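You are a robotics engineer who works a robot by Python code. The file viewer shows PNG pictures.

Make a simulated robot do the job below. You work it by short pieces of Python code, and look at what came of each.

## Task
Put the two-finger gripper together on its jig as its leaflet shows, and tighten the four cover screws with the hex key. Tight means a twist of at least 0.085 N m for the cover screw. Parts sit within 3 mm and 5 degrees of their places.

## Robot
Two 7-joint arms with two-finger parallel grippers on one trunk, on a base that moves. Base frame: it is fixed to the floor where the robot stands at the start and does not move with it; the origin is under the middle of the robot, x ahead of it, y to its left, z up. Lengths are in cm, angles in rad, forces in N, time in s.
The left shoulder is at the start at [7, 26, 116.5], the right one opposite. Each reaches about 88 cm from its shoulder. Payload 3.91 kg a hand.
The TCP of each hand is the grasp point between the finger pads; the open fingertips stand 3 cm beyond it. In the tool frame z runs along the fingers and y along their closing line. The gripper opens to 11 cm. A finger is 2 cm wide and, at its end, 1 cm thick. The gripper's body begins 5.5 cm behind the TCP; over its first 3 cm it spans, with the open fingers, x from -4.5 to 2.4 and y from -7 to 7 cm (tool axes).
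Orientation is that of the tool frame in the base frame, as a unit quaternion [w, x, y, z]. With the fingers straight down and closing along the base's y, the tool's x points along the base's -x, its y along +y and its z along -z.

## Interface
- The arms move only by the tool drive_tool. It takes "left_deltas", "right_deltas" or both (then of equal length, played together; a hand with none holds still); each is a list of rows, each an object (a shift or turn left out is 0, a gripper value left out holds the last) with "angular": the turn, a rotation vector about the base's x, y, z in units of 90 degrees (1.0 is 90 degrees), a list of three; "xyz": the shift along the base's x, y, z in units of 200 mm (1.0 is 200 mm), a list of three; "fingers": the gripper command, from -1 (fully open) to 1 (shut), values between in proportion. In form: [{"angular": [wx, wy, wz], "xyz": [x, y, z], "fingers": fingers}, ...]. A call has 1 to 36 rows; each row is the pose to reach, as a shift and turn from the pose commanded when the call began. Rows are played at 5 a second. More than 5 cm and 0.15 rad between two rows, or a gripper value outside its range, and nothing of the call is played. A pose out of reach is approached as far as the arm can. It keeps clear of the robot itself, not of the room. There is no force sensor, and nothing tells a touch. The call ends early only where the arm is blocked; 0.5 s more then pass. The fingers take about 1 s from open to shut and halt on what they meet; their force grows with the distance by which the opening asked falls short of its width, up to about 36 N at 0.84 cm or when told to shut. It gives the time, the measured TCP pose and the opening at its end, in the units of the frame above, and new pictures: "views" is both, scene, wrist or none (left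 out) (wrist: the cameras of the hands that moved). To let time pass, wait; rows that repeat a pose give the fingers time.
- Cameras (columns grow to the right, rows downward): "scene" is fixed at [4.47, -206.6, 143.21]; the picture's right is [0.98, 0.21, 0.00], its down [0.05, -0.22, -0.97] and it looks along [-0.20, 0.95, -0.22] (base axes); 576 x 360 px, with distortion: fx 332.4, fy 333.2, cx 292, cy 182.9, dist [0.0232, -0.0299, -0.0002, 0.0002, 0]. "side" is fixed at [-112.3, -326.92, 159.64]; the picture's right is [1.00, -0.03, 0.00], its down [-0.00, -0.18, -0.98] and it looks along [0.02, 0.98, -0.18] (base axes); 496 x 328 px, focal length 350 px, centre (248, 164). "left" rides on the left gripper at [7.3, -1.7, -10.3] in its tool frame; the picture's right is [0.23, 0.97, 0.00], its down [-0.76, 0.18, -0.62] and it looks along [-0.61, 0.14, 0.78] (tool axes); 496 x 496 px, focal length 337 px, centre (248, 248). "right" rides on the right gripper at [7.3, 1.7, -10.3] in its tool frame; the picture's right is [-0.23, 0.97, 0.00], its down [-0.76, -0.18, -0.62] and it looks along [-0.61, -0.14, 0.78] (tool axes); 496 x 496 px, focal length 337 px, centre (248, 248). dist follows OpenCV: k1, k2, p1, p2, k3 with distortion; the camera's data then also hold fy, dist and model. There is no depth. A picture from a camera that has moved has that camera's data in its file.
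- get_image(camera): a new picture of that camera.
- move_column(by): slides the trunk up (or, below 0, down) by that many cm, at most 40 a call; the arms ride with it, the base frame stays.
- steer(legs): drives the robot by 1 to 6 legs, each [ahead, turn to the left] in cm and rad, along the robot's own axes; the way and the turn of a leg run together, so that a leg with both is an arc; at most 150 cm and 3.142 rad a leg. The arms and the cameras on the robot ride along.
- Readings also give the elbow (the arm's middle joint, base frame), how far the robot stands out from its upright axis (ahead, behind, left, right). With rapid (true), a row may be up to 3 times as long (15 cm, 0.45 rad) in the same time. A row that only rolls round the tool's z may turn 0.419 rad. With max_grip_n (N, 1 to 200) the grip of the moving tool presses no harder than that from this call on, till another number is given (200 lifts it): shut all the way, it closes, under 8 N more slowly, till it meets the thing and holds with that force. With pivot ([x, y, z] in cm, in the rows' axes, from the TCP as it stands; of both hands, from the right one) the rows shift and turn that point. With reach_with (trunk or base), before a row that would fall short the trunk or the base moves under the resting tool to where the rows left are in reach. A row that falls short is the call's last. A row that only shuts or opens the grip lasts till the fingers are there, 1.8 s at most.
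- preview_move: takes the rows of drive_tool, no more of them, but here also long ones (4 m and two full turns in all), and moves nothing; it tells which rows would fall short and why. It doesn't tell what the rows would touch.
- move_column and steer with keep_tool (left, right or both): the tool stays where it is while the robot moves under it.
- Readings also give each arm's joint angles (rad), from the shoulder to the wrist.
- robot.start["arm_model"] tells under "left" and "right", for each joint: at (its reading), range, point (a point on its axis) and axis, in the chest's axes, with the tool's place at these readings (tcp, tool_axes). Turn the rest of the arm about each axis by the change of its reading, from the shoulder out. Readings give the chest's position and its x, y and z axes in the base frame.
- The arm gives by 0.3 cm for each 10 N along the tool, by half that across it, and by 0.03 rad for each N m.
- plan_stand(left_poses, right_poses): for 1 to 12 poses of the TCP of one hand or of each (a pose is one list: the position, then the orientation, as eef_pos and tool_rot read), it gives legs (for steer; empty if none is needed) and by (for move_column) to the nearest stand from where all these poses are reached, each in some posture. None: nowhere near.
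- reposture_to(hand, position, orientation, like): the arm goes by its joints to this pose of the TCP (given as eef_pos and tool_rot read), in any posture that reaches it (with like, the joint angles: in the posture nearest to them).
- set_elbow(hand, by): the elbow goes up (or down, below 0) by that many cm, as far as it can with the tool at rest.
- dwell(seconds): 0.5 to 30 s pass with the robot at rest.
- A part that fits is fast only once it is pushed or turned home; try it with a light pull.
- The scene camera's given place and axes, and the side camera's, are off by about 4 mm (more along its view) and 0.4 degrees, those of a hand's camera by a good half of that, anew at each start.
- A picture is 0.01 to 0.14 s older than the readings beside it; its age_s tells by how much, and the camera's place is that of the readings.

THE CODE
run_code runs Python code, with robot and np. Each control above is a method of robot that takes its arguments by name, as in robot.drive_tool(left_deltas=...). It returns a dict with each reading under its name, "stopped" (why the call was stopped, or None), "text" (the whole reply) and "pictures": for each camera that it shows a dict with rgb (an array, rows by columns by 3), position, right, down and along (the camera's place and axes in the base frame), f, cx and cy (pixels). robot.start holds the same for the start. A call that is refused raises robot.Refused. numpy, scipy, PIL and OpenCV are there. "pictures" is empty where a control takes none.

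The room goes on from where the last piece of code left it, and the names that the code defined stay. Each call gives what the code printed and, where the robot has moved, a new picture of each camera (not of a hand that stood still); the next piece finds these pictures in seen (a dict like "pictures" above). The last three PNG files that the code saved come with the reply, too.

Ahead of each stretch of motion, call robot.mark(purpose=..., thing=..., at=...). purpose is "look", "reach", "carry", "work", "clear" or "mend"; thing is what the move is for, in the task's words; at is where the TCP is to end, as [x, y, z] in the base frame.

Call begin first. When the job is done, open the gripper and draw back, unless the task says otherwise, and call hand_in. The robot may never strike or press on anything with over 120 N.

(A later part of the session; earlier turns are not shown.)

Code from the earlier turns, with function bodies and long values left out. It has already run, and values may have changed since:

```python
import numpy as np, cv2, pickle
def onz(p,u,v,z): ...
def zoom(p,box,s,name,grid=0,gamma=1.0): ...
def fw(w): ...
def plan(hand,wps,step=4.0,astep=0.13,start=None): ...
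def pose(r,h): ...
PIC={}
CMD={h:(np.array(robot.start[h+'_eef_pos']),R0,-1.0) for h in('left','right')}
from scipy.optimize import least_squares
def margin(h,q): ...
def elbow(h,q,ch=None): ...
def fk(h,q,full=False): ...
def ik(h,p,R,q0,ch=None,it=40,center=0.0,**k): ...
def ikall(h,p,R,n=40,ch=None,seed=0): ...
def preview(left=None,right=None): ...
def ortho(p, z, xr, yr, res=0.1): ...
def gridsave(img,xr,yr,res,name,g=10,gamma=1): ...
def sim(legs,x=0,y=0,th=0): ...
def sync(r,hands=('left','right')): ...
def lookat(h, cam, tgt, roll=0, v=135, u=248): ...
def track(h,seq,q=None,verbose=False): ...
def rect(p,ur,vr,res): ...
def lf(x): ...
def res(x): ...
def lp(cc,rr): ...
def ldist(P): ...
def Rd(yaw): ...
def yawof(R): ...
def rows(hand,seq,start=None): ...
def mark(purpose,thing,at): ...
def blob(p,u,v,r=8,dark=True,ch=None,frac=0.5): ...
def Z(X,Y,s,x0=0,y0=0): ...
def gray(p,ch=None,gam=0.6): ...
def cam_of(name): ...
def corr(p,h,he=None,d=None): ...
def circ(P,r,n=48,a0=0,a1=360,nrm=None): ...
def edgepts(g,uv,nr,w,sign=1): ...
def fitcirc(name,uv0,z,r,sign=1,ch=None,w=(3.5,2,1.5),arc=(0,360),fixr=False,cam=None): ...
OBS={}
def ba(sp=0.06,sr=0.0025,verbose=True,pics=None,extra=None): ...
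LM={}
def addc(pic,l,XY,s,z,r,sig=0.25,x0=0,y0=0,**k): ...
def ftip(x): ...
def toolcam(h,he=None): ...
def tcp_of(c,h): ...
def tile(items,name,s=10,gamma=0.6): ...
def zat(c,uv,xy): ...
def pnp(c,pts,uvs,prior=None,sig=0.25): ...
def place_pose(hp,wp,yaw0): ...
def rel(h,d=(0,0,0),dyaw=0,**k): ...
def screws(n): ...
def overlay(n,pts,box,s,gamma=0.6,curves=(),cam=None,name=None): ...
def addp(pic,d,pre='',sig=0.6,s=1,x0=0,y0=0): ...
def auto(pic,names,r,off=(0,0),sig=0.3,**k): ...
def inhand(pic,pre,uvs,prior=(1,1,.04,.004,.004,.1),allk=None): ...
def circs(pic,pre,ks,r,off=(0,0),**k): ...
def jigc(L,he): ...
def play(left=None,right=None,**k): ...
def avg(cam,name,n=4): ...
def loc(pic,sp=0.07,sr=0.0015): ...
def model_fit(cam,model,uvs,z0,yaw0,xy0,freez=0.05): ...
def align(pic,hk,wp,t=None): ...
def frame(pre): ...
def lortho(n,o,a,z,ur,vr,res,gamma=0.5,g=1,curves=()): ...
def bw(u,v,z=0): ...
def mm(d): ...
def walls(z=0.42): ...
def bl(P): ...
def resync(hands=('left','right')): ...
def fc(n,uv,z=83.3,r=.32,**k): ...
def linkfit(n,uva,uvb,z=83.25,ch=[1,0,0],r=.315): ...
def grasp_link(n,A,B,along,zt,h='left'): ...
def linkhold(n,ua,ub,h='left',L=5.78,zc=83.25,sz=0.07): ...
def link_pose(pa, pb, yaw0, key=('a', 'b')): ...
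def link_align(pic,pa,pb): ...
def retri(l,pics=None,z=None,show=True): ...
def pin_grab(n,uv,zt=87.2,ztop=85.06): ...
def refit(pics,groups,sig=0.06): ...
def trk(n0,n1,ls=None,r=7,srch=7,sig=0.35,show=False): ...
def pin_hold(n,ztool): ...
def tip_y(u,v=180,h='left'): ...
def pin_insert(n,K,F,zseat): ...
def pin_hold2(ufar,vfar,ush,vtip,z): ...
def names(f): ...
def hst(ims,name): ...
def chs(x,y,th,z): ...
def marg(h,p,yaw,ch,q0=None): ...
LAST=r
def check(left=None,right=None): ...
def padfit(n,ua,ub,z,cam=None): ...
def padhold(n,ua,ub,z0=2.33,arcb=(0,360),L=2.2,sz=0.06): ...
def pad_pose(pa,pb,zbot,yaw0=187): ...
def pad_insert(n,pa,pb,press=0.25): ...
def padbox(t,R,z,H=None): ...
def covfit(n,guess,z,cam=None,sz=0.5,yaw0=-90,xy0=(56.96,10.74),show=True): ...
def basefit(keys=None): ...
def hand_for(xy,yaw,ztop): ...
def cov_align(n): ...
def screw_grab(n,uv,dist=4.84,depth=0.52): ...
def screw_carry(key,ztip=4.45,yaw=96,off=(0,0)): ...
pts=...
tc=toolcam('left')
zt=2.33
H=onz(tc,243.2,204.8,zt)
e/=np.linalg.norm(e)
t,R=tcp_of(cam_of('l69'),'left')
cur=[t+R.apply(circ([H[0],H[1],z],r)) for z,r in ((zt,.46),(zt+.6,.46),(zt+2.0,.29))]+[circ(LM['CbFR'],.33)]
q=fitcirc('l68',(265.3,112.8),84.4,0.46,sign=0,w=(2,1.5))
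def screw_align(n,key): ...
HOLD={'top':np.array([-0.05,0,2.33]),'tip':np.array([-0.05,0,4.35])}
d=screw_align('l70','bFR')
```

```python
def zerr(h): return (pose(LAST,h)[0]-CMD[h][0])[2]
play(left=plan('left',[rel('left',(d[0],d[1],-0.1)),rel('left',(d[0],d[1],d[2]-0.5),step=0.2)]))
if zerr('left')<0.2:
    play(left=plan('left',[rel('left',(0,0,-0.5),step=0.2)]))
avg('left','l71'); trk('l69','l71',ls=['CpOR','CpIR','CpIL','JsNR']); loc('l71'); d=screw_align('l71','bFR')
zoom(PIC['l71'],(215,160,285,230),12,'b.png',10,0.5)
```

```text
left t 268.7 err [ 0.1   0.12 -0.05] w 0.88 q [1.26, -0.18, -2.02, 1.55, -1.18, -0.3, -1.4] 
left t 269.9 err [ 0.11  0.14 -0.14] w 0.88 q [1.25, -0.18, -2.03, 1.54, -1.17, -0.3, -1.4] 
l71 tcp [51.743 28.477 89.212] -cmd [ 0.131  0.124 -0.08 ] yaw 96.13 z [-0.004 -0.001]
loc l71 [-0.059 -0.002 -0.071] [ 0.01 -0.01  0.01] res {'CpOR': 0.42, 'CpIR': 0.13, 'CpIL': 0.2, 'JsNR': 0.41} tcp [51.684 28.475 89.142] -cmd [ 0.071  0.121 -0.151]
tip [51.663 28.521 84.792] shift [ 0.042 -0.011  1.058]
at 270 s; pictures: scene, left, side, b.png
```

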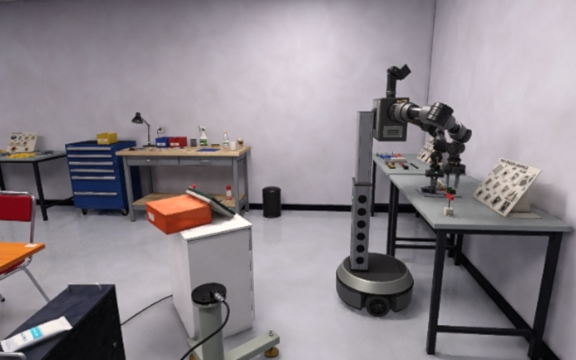

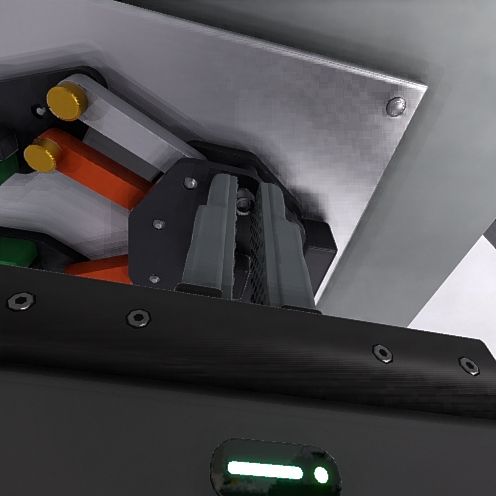

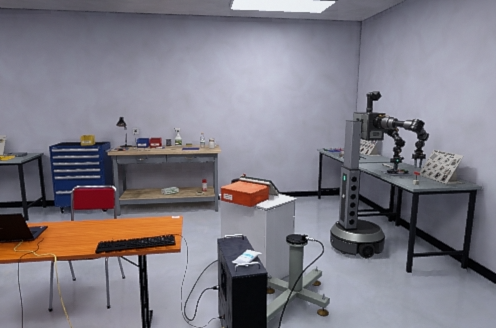

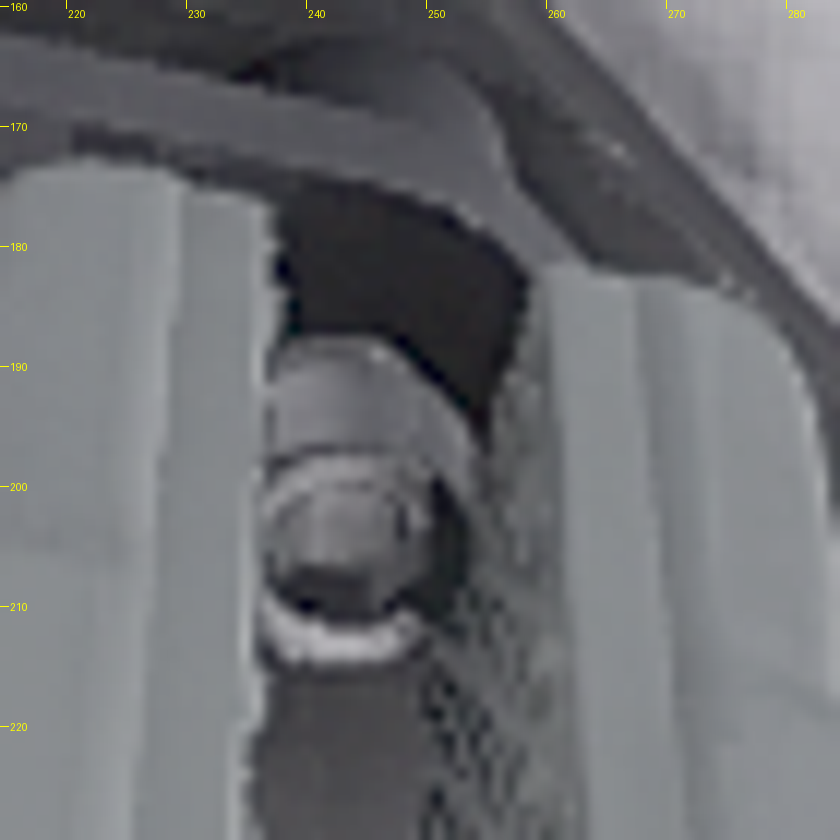

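```python
play(left=plan('left',[rel('left',(0.02,0,-0.42),step=0.21)]))
avg('left','l72'); trk('l71','l72',ls=['CpOR','CpIR','CpIL','JsNR']); loc('l72'); d=screw_align('l72','bFR')
zoom(PIC['l72'],(215,160,285,230),12,'b.png',10,0.5)
```

```text
left t 270.6 err [-0.    0.14  0.2 ] w 0.88 q [1.25, -0.18, -2.03, 1.54, -1.17, -0.3, -1.41] 
l72 tcp [51.768 28.454 89.081] -cmd [0.136 0.101 0.208] yaw 96.01 z [-0.003 -0.001]
loc l72 [-0.091  0.047 -0.034] [ 0.01 -0.01  0.02] res {'CpOR': 0.45, 'CpIR': 0.05, 'CpIL': 0.16, 'JsNR': 0.51} tcp [51.677 28.501 89.048] -cmd [0.044 0.148 0.175]
tip [51.661 28.548 84.698] shift [ 0.045 -0.038  1.152]
at 271 s; pictures: scene, side, b.png
```

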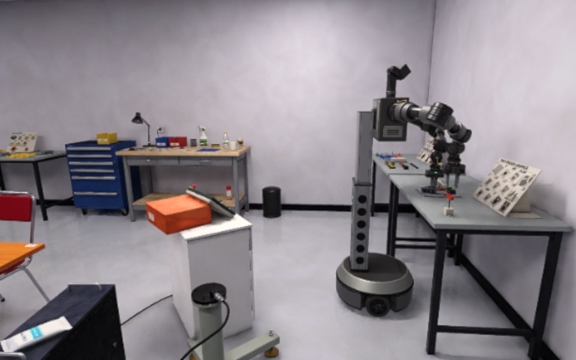

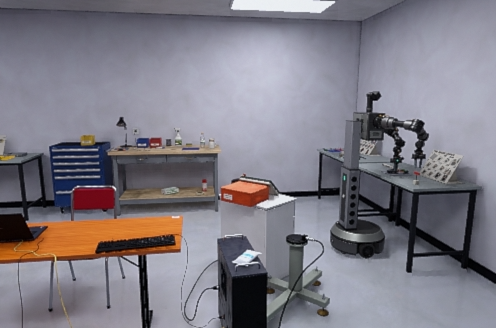

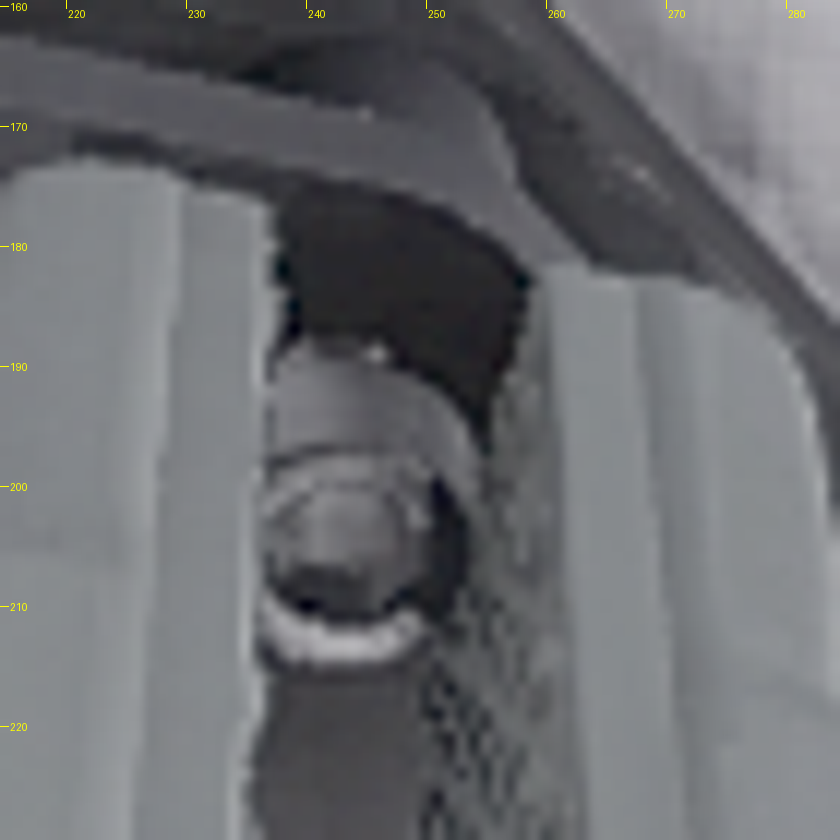

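```python
def screw_leave(nxt,yaw=96):
    p0=CMD['left'][0]+[0,0,0.25]
    mark('clear','cover screw',p0+[0,0,3])
    play(left=plan('left',[dict(p=p0),dict(w=1.35,hold=1),dict(p=p0+[0,0,1.2],step=1.2)]))
    if nxt is None: return
    hp=np.array([nxt[0],nxt[1],89.0]); e=(hp-p0)[:2]; e/=np.linalg.norm(e)
    seq=plan('left',[dict(p=np.r_[p0[:2]+e*0.8,91.8],step=2.5),dict(p=np.r_[hp[:2]-e*2.0,91.3],R=Rd(yaw),step=4.5,w=2.0),dict(p=hp,step=1.6)])
    if check(left=seq):
        mark('reach','cover screw',hp); play(left=seq); return True
if screw_leave((64.22,61.85)):
    avg('left','l73')
    zoom(PIC['l73'],(215,150,285,220),12,'a.png',10,0.6)
```

```text
left t 272.0 err [ 0.07  0.13 -0.13] w 1.37 q [1.27, -0.18, -2.01, 1.57, -1.19, -0.29, -1.38] 
every row is in reach
left t 275.2 err [ 0.11 -0.09  0.01] w 1.99 q [1.38, 0.5, -2.13, 1.44, -0.91, -0.09, -2.18] 
l73 tcp [64.411 61.76  88.925] -cmd [ 0.191 -0.09  -0.075] yaw 96.00 z [-0.003  0.003]
at 275 s; pictures: scene, left, side, a.png
```

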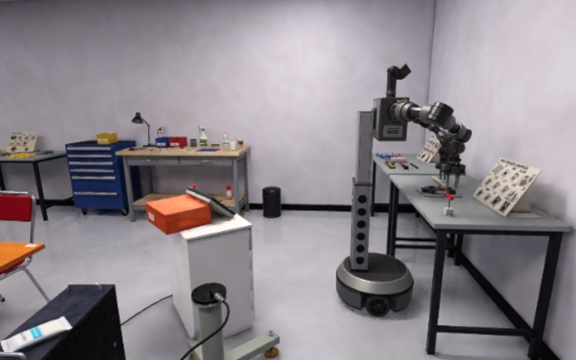

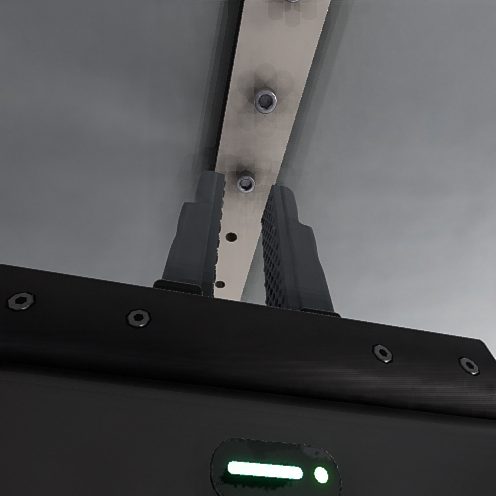

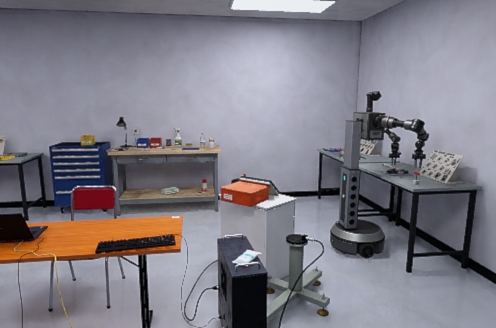

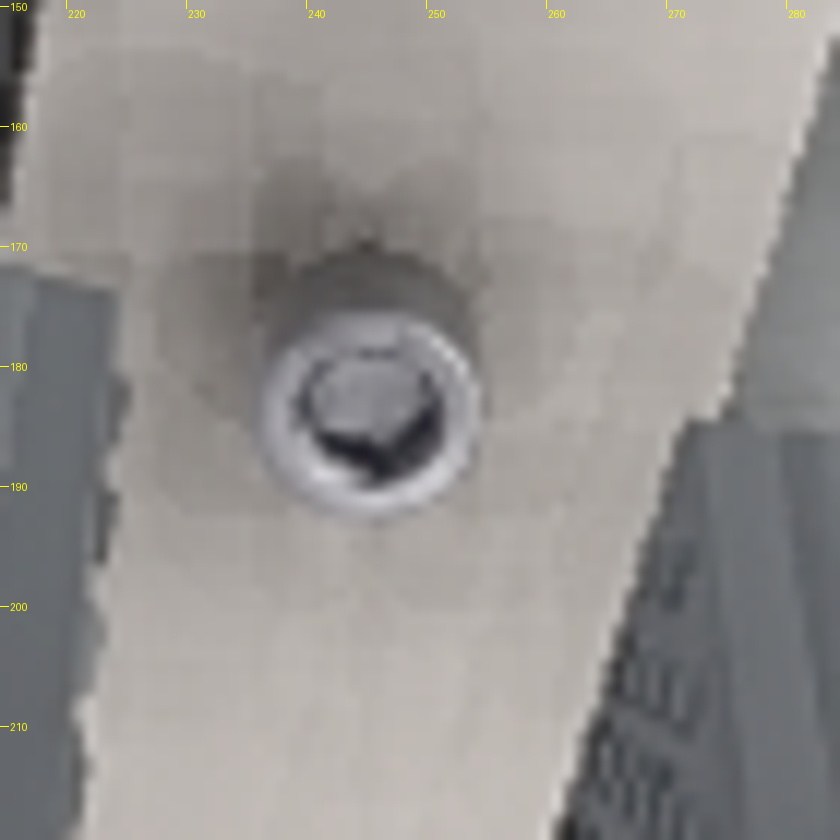

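```python
def headc(n,uv,z=84.42):
    q=fitcirc(n,uv,z,0.46,sign=0,w=(2,1.5)); q2=fitcirc(n,uv,z,0.29,sign=1,w=(2,1.5)); return (q[0]+q2[0])/2
ua=headc('l73',(245.4,183.8)); ub=headc('l73',(265.5,101)); print(ua,ub)
zs=least_squares(lambda z:np.linalg.norm(onz(tc,*ua,z[0])-onz(tc,*ub,z[0]))-4.015,[4.6]).x[0]; print(zs)
screw_grab('l73',ua,dist=(zs+4.56)/2)
avg('left','l74')
if 0.8<LAST['left_gripper_width']<0.95 and screw_carry('bRR',ztip=4.2,off=(-0.08,-0.1)):
    avg('left','l75')
    overlay('l75',pts,(90,80,400,320),5,gamma=0.5,name='a.png')
    hst([zoom(PIC[n],(215,160,285,230),12,'/tmp/t.bmp',10,0.5) for n in('l74','l75')],'b.png')
```

```text
[245.461 183.816] [264.977 101.174]
4.543131121106469
(array([245.609, 183.388]), np.float64(0.4357130824754774), 0.2217818982690541, 48) (array([245.299, 184.235]), np.float64(0.32437535283181124), 0.1827600305967796, 42)
in tool [-0.146  0.115  4.552] move [-0.135  0.139 -2.211]
left t 276.5 err [ 0.13 -0.12 -0.03] w 0.87 q [1.34, 0.48, -2.14, 1.39, -0.88, -0.09, -2.21] 
l74 tcp [64.311 61.89  86.698] -cmd [ 0.226 -0.099 -0.091] yaw 95.99 z [-0.004  0.003]
every row is in reach
left t 280.1 err [ 0.12 -0.13  0.02] w 0.86 q [1.26, -0.14, -2.02, 1.71, -1.21, -0.36, -1.28] 
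l75 tcp [48.85  30.08  90.427] -cmd [ 0.257 -0.083 -0.173] yaw 96.07 z [-0.002 -0.004]
at 280 s; pictures: scene, left, side, a.png, b.png
```

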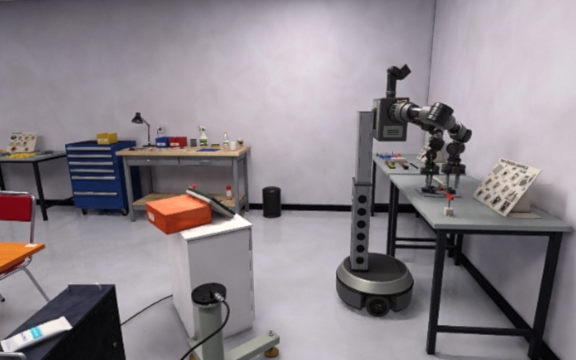

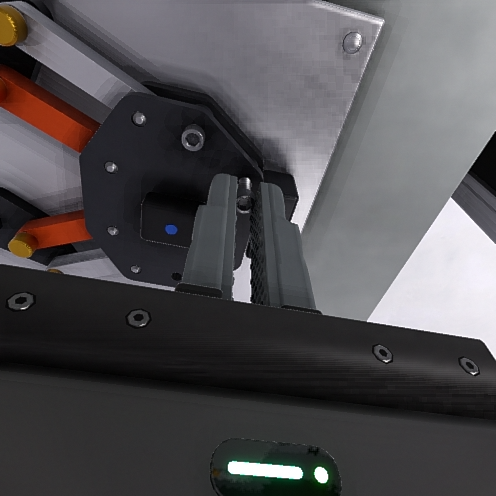

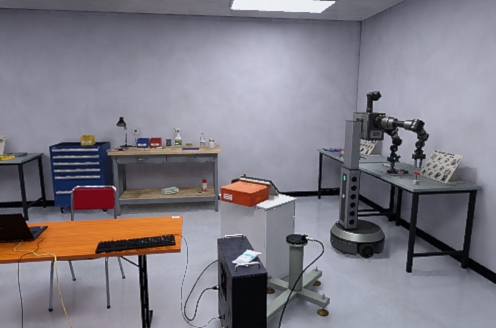

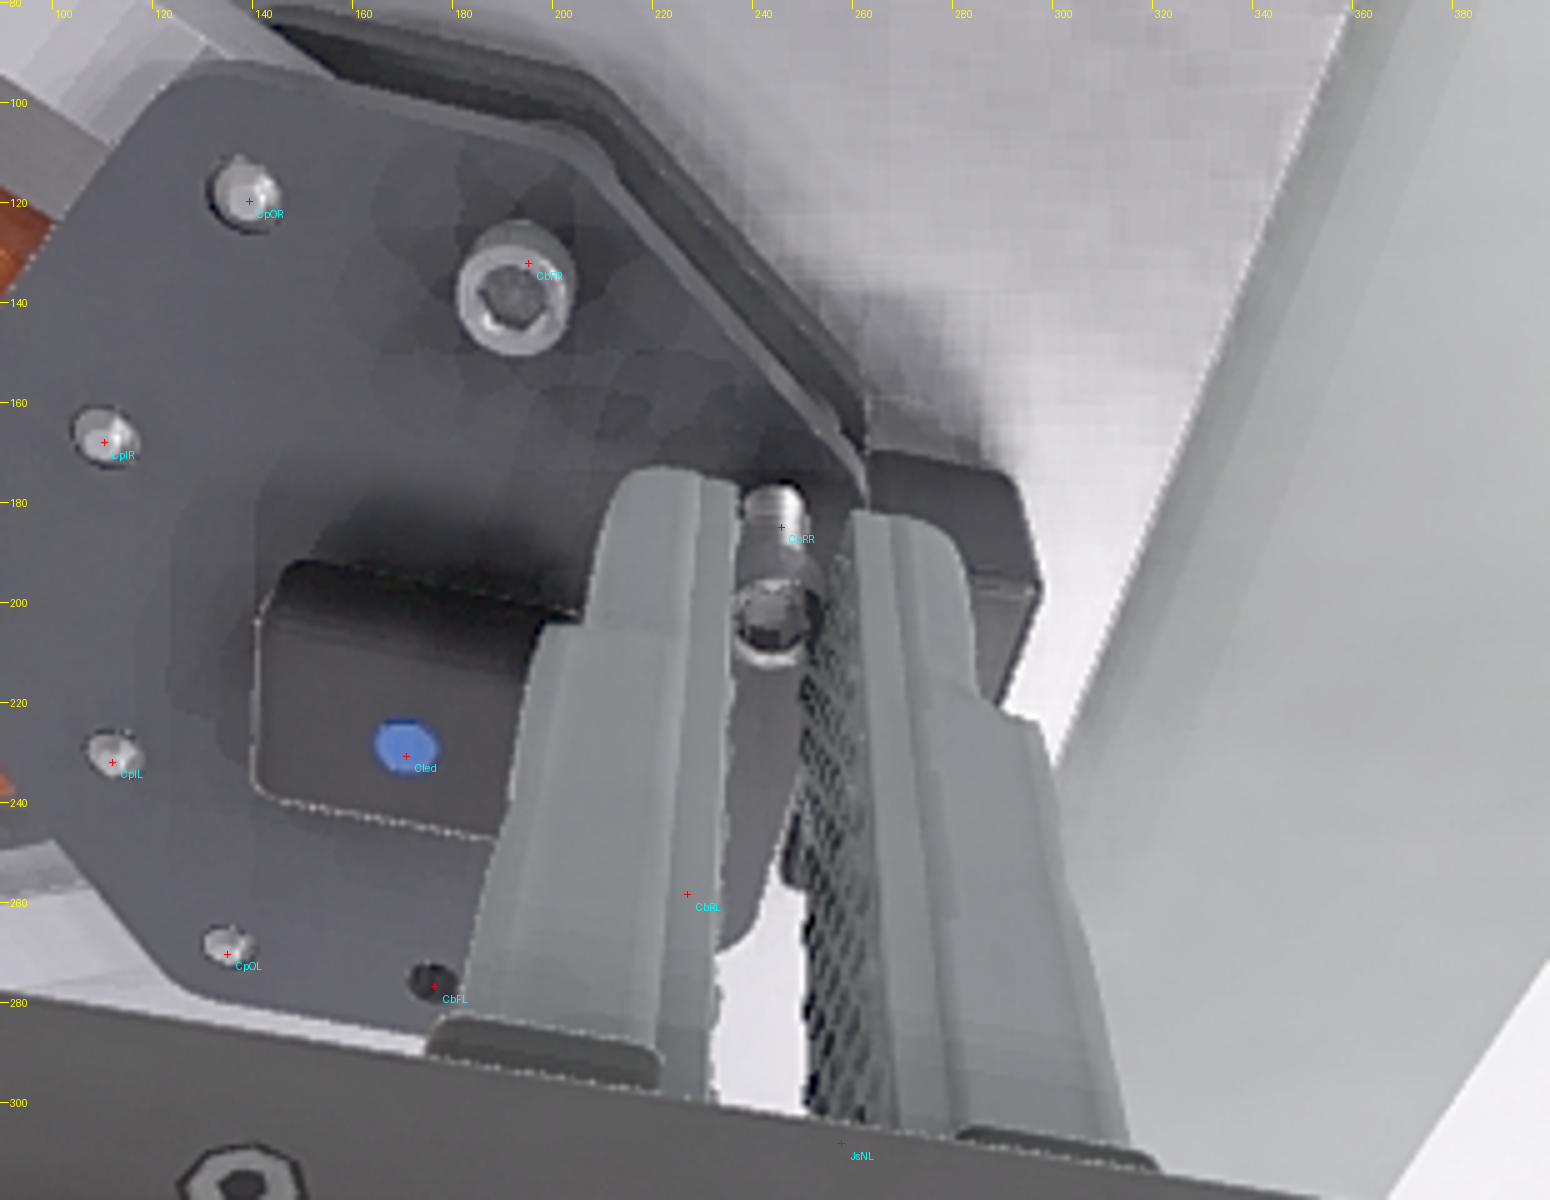

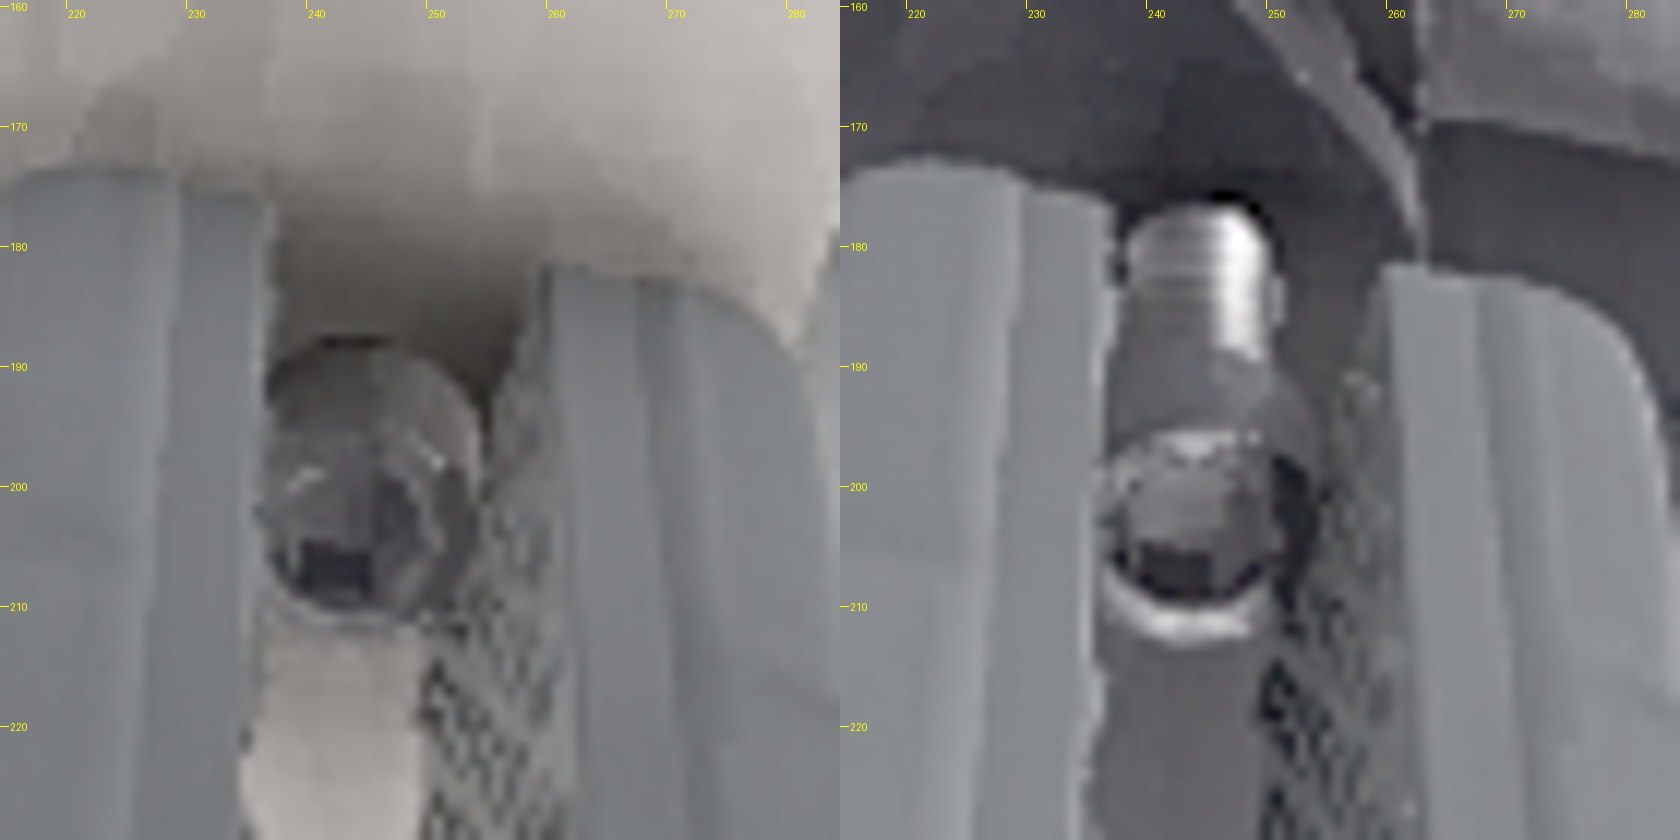

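```python
addp('l75',{'CpOR':(244,195),'CpIR':(105,436),'CpIL':(114,753),'CpOL':(228,945),'CbFL':(433,983),'Cled':(406,746)},'',0.3,5,90,80)
OBS[('l75','JsNR')]=(352.3,43.0,1.0)
loc('l75')
def screw_hold(ngrip,uvn,ush,vtip,vfar,zprior=2.33):
    hc=np.array([ush-0.5,vfar-9.6])
    z=zprior
    if uvn is not None:
        ub=headc(ngrip,uvn); zs=least_squares(lambda z:np.linalg.norm(onz(tc,*hc,z[0])-onz(tc,*ub,z[0]))-4.015,[2.3]).x[0]; z=0.5*zs+0.5*zprior; print('z by spacing',zs,ub)
    H=onz(tc,*hc,z); T=onz(tc,ush,vtip+5.4,z+2.0); print('head',H,'tip',T)
    return {'top':H,'tip':T*[1,0.5,1]+[0,0,0.02]}
HOLD=screw_hold('l74',(264.5,113),244.2,176.4,213.3,zprior=86.73-84.42)
d=screw_align('l75','bRR')
```

```text
loc l75 [-0.033  0.006  0.119] [ 0.   -0.01 -0.01] res {'CpOR': 0.87, 'CpIR': 0.18, 'CpIL': 0.39, 'CpOL': 0.29, 'CbFL': 0.91, 'Cled': 0.39, 'JsNR': 1.42} tcp [48.817 30.086 90.546] -cmd [ 0.224 -0.077 -0.054]
z by spacing 2.3509441585943125 [266.102 113.073]
head [0.015 0.001 2.33 ] tip [0.06  0.004 4.33 ]
tip [48.815 30.009 86.196] shift [-0.142  0.254 -0.346]
at 280 s; pictures: none, as the robot has not moved
```

```python
def screw_insert(n0,n1,n2,key,ls):
    d=screw_align(n0,key)
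    play(left=plan('left',[rel('left',(d[0],d[1],d[2]+0.22),step=0.4)]))
    avg('left',n1); trk(n0,n1,ls=ls); loc(n1); d=screw_align(n1,key)
    if np.abs(d[:2]).max()>0.2: return False
    play(left=plan('left',[rel('left',(d[0],d[1],-0.1)),rel('left',(d[0],d[1],d[2]-0.55),step=0.22)]))
    ok=zerr('left')<0.2
    if ok: play(left=plan('left',[rel('left',(0,0,-0.8),step=0.27)]))
    avg('left',n2); trk(n0,n2,ls=ls); loc(n2); d=screw_align(n2,key)
    hst([zoom(PIC[n],(215,160,285,230),12,'/tmp/t.bmp',10,0.5) for n in(n1,n2)],'b.png')
    return ok
screw_insert('l75','l76','l77','bRR',['CpOR','CpIR','CpIL','CpOL','Cled','CbFL'])
```

```text
tip [48.815 30.009 86.196] shift [-0.142  0.254 -0.346]
left t 280.5 err [ 0.11 -0.1  -0.03] w 0.86 q [1.26, -0.13, -2.02, 1.72, -1.2, -0.36, -1.28] 
l76 tcp [48.692 30.417 90.466] -cmd [ 0.241 -0.    -0.008] yaw 96.07 z [-0.003 -0.003]
loc l76 [-0.038 -0.039 -0.008] [-0.   -0.   -0.01] res {'CpOR': 0.58, 'CpIR': 0.09, 'CpIL': 0.59, 'CpOL': 0.21, 'Cled': 0.16, 'CbFL': 1.03} tcp [48.654 30.378 90.458] -cmd [ 0.203 -0.039 -0.016]
tip [48.643 30.305 86.108] shift [ 0.03  -0.041 -0.258]
left t 281.8 err [ 0.09 -0.01 -0.01] w 0.86 q [1.25, -0.14, -2.03, 1.7, -1.19, -0.37, -1.3] 
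left t 282.7 err [ 0.2  -0.06  0.16] w 0.86 q [1.24, -0.14, -2.04, 1.68, -1.18, -0.37, -1.32] 
l77 tcp [48.71  30.258 89.171] -cmd [ 0.23  -0.118  0.305] yaw 96.11 z [ 0.001 -0.004]
loc l77 [-0.057  0.031  0.042] [ 0.01  0.01 -0.02] res {'CpOR': 0.87, 'CpIR': 0.34, 'CpIL': 0.11, 'CpOL': 0.52, 'Cled': 0.56} tcp [48.653 30.29  89.214] -cmd [ 0.173 -0.086  0.347]
tip [48.661 30.214 84.863] shift [0.012 0.049 0.987]
at 283 s; pictures: scene, left, side, b.png
```

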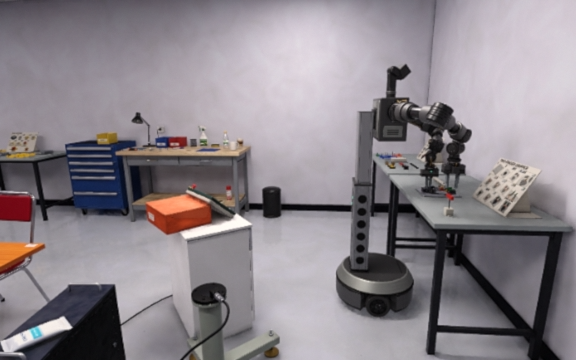

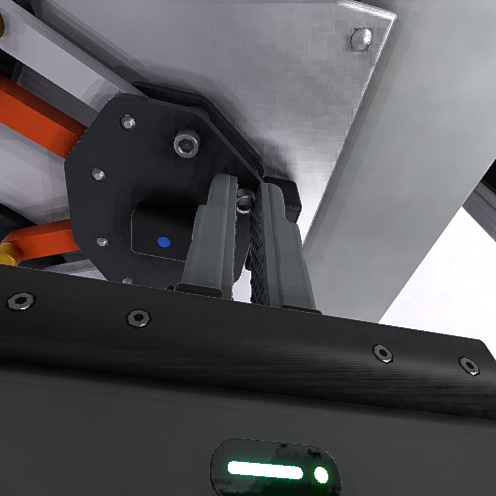

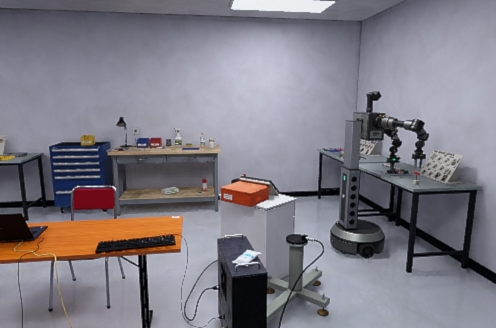

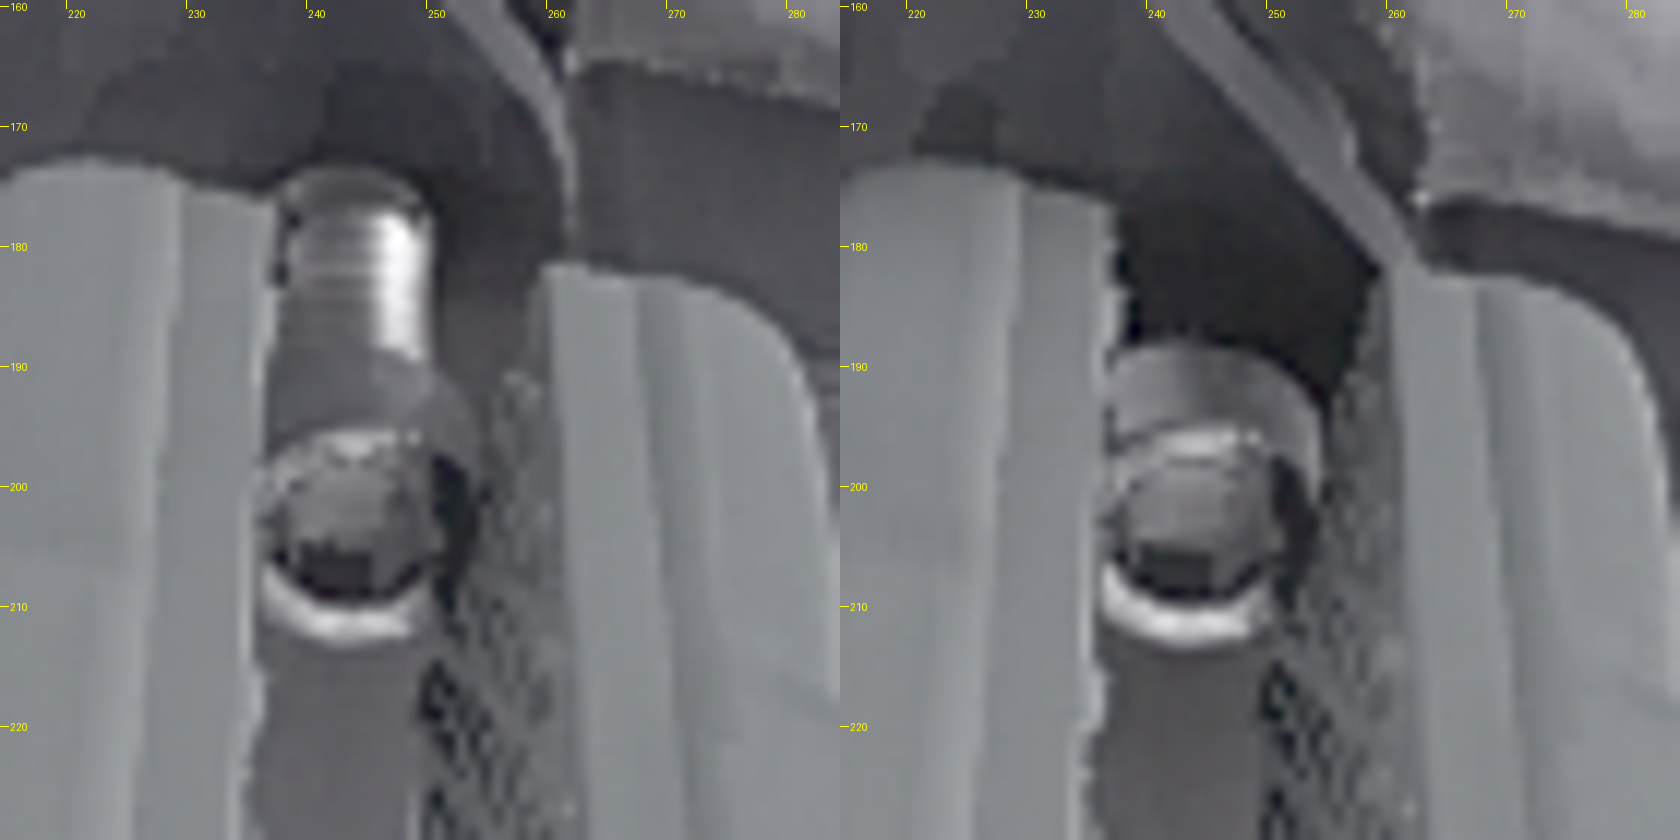

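```python
if screw_leave((64.62,57.92)):
    avg('left','l78')
    zoom(PIC['l78'],(215,85,285,205),9,'a.png',10,0.6)
```

```text
left t 284.3 err [ 0.1  -0.07 -0.01] w 1.38 q [1.26, -0.14, -2.04, 1.72, -1.19, -0.36, -1.28] 
every row is in reach
left t 286.9 err [ 0.07 -0.06  0.1 ] w 1.97 q [1.38, 0.43, -2.11, 1.44, -0.94, -0.1, -2.11] 
l78 tcp [64.719 57.79  88.986] -cmd [ 0.099 -0.13  -0.014] yaw 96.03 z [-0.    -0.002]
at 287 s; pictures: scene, left, side, a.png
```

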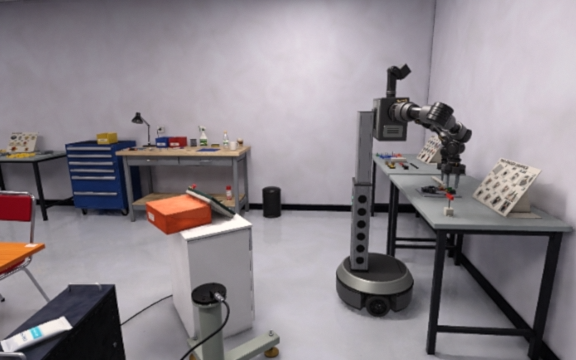

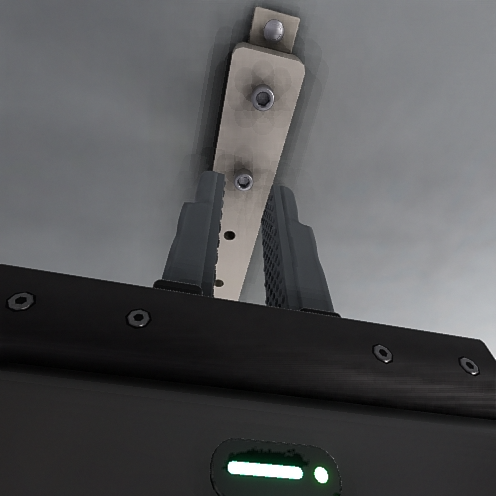

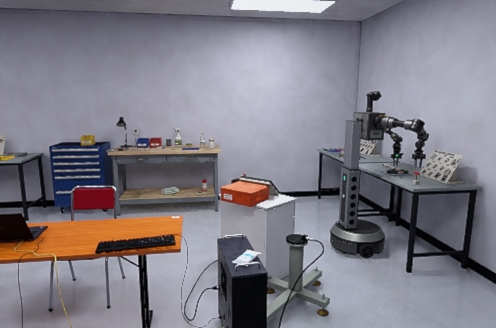

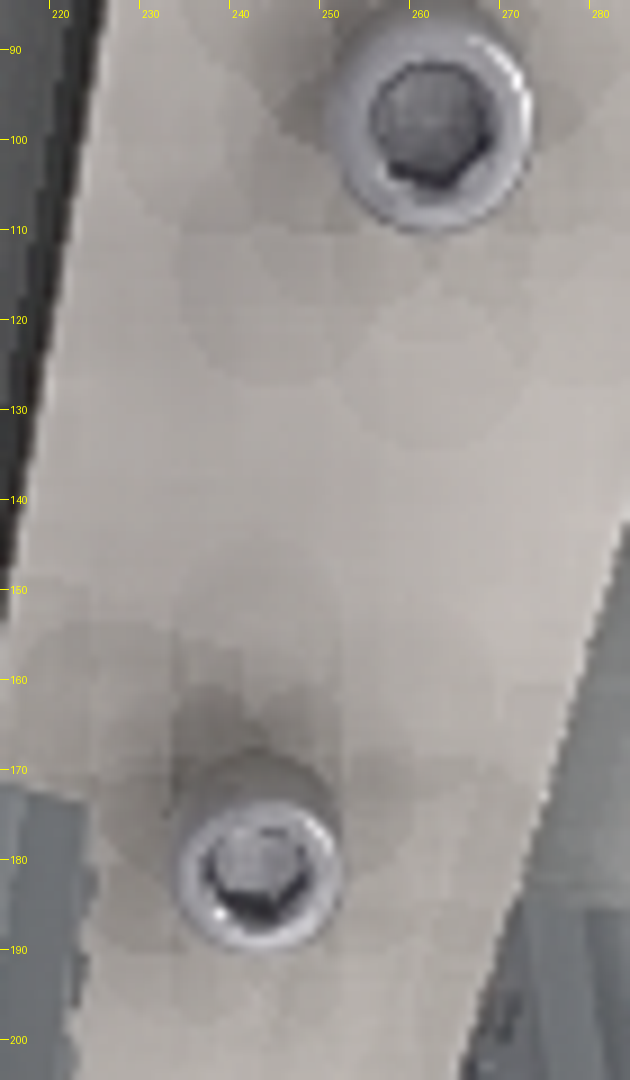

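```python
ua=headc('l78',(243.2,181.8)); ub=headc('l78',(262.3,98.3)); print(ua,ub)
zs=least_squares(lambda z:np.linalg.norm(onz(tc,*ua,z[0])-onz(tc,*ub,z[0]))-4.015,[4.6]).x[0]; print(zs)
screw_grab('l78',ua,dist=(zs+4.62)/2)
avg('left','l79'); zg=(LAST['left_eef_pos'][2]+tcp_of(cam_of('l79'),'left')[0][2])/2
if 0.8<LAST['left_gripper_width']<0.95 and screw_carry('bRL',ztip=4.25,off=(-0.15,0.0)):
    avg('left','l80')
    overlay('l80',pts,(90,20,400,260),5,gamma=0.5,name='a.png')
    hst([zoom(PIC[n],(215,160,285,230),12,'/tmp/t.bmp',10,0.5) for n in('l79','l80')],'b.png')
```

```text
[243.363 181.92 ] [262.396  98.603]
4.55394731947775
(array([243.59 , 181.781]), np.float64(0.44335339714505223), 0.17608284236769167, 48) (array([243.135, 182.018]), np.float64(0.31907980957611226), 0.23663157353049916, 42)
in tool [-0.084 -0.007  4.587] move [-0.003  0.08  -2.247]
left t 288.1 err [ 0.18 -0.12  0.03] w 0.89 q [1.33, 0.41, -2.12, 1.38, -0.9, -0.1, -2.14] 
l79 tcp [64.855 57.998 86.705] -cmd [ 0.238 -0.002 -0.048] yaw 96.02 z [-0.002 -0.001]
every row is in reach
left t 291.6 err [-0.01 -0.06 -0.01] w 0.89 q [1.29, -0.02, -2.06, 1.85, -1.18, -0.4, -1.27] 
l80 tcp [48.099 35.201 90.666] -cmd [0.114 0.018 0.016] yaw 95.98 z [ 0.001 -0.003]
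at 292 s; pictures: scene, left, side, a.png, b.png
```

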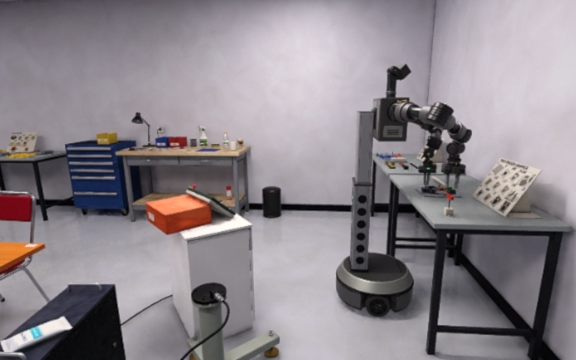

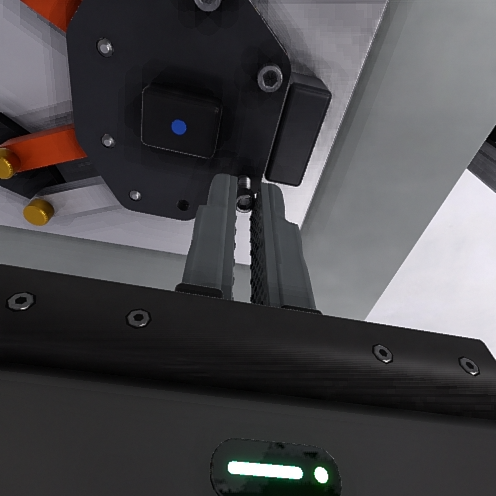

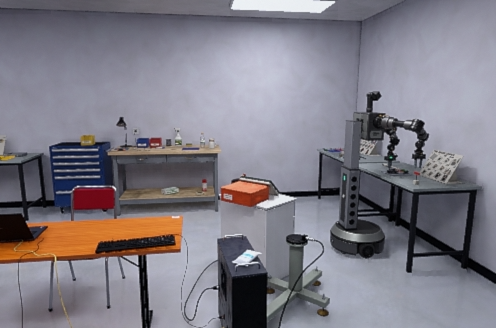

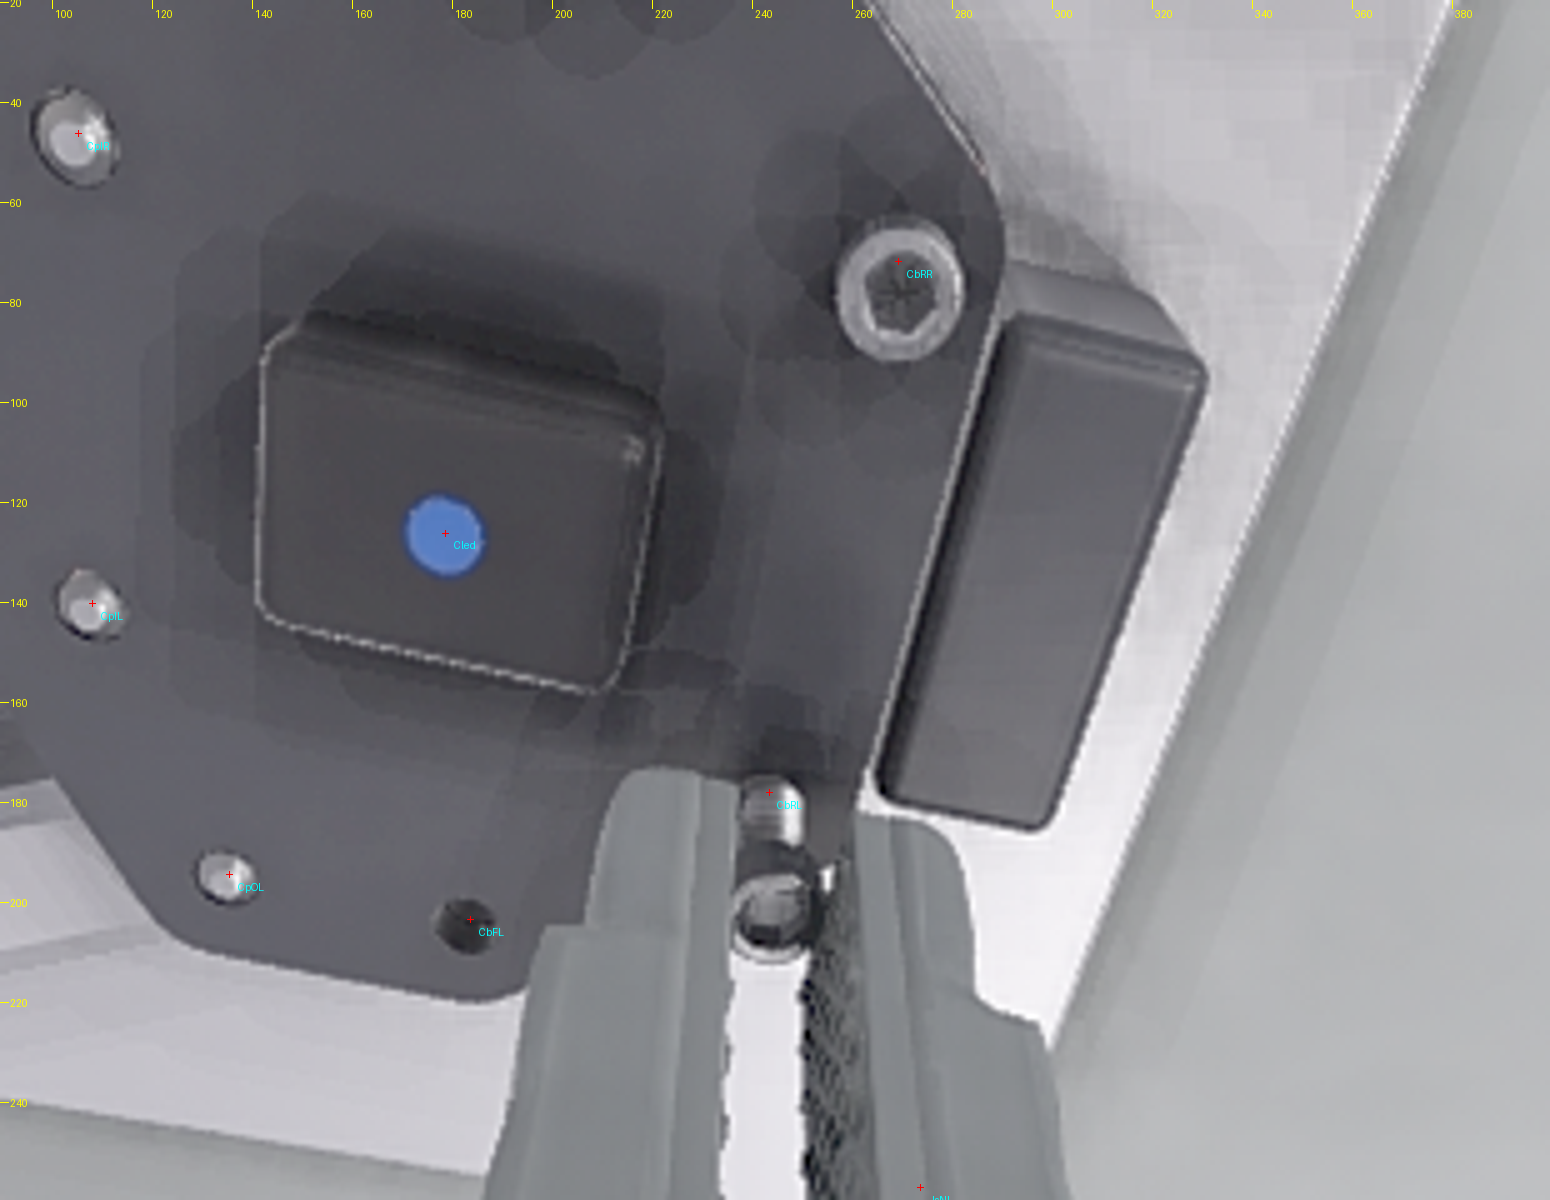

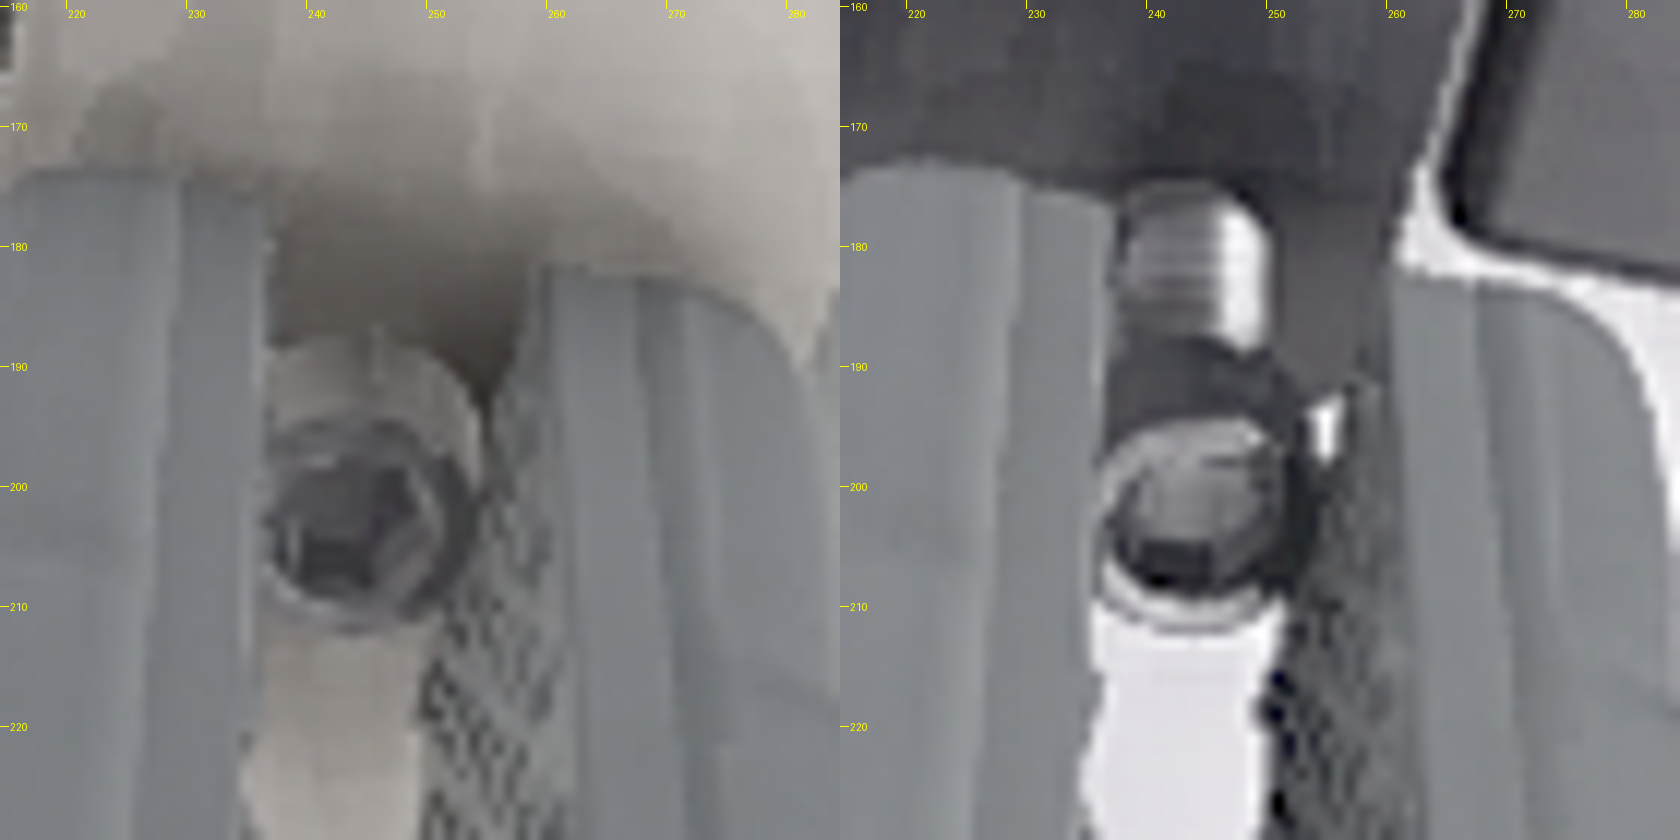

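```python
addp('l80',{'CpIR':(75,138),'CpIL':(90,604),'CpOL':(226,877),'CbFL':(467,925),'Cled':(444,535)},'',0.3,5,90,20)
loc('l80')
HOLD=screw_hold('l79',(265.5,113),244.2,175.9,212.4,zprior=zg-84.42)
screw_insert('l80','l81','l82','bRL',['CpIR','CpIL','CpOL','Cled','CbFL'])
```

```text
loc l80 [-0.014 -0.027 -0.023] [-0.01  0.    0.01] res {'CpIR': 0.29, 'CpIL': 0.46, 'CpOL': 0.18, 'CbFL': 0.61, 'Cled': 0.41} tcp [48.085 35.174 90.643] -cmd [ 0.101 -0.009 -0.007]
z by spacing 2.3883344484489935 [267.875 112.532]
head [ 0.046 -0.006  2.355] tip [0.074 0.001 4.355]
tip [48.096 35.086 86.268] shift [ 0.038  0.097 -0.418]
left t 292.1 err [ 0.07 -0.15  0.02] w 0.89 q [1.28, -0.02, -2.06, 1.85, -1.17, -0.4, -1.28] 
l81 tcp [48.244 35.374 90.441] -cmd [ 0.222  0.093 -0.011] yaw 95.91 z [-0.001 -0.003]
loc l81 [-0.076 -0.106 -0.022] [-0.01 -0.    0.01] res {'CpIR': 0.27, 'CpIL': 0.28, 'CpOL': 0.27, 'Cled': 0.35, 'CbFL': 0.66} tcp [48.168 35.268 90.419] -cmd [ 0.145 -0.012 -0.033]
tip [48.169 35.181 86.044] shift [-0.035  0.003 -0.194]
left t 293.2 err [ 0.21 -0.08  0.02] w 0.89 q [1.27, -0.02, -2.07, 1.83, -1.16, -0.41, -1.3] 
left t 294.1 err [ 0.08 -0.06  0.27] w 0.89 q [1.26, -0.02, -2.08, 1.81, -1.15, -0.42, -1.32] 
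l82 tcp [48.142 35.229 89.204] -cmd [ 0.155 -0.055  0.296] yaw 95.97 z [-0.002 -0.001]
loc l82 [-0.031  0.05  -0.052] [-0.01  0.   -0.01] res {'CpIR': 0.56, 'CpIL': 0.27, 'CpOL': 0.19, 'Cled': 0.83, 'CbFL': 0.46} tcp [48.111 35.278 89.152] -cmd [ 0.124 -0.006  0.244]
tip [48.11  35.198 84.777] shift [ 0.024 -0.014  1.073]
at 294 s; pictures: scene, left, side, b.png
```

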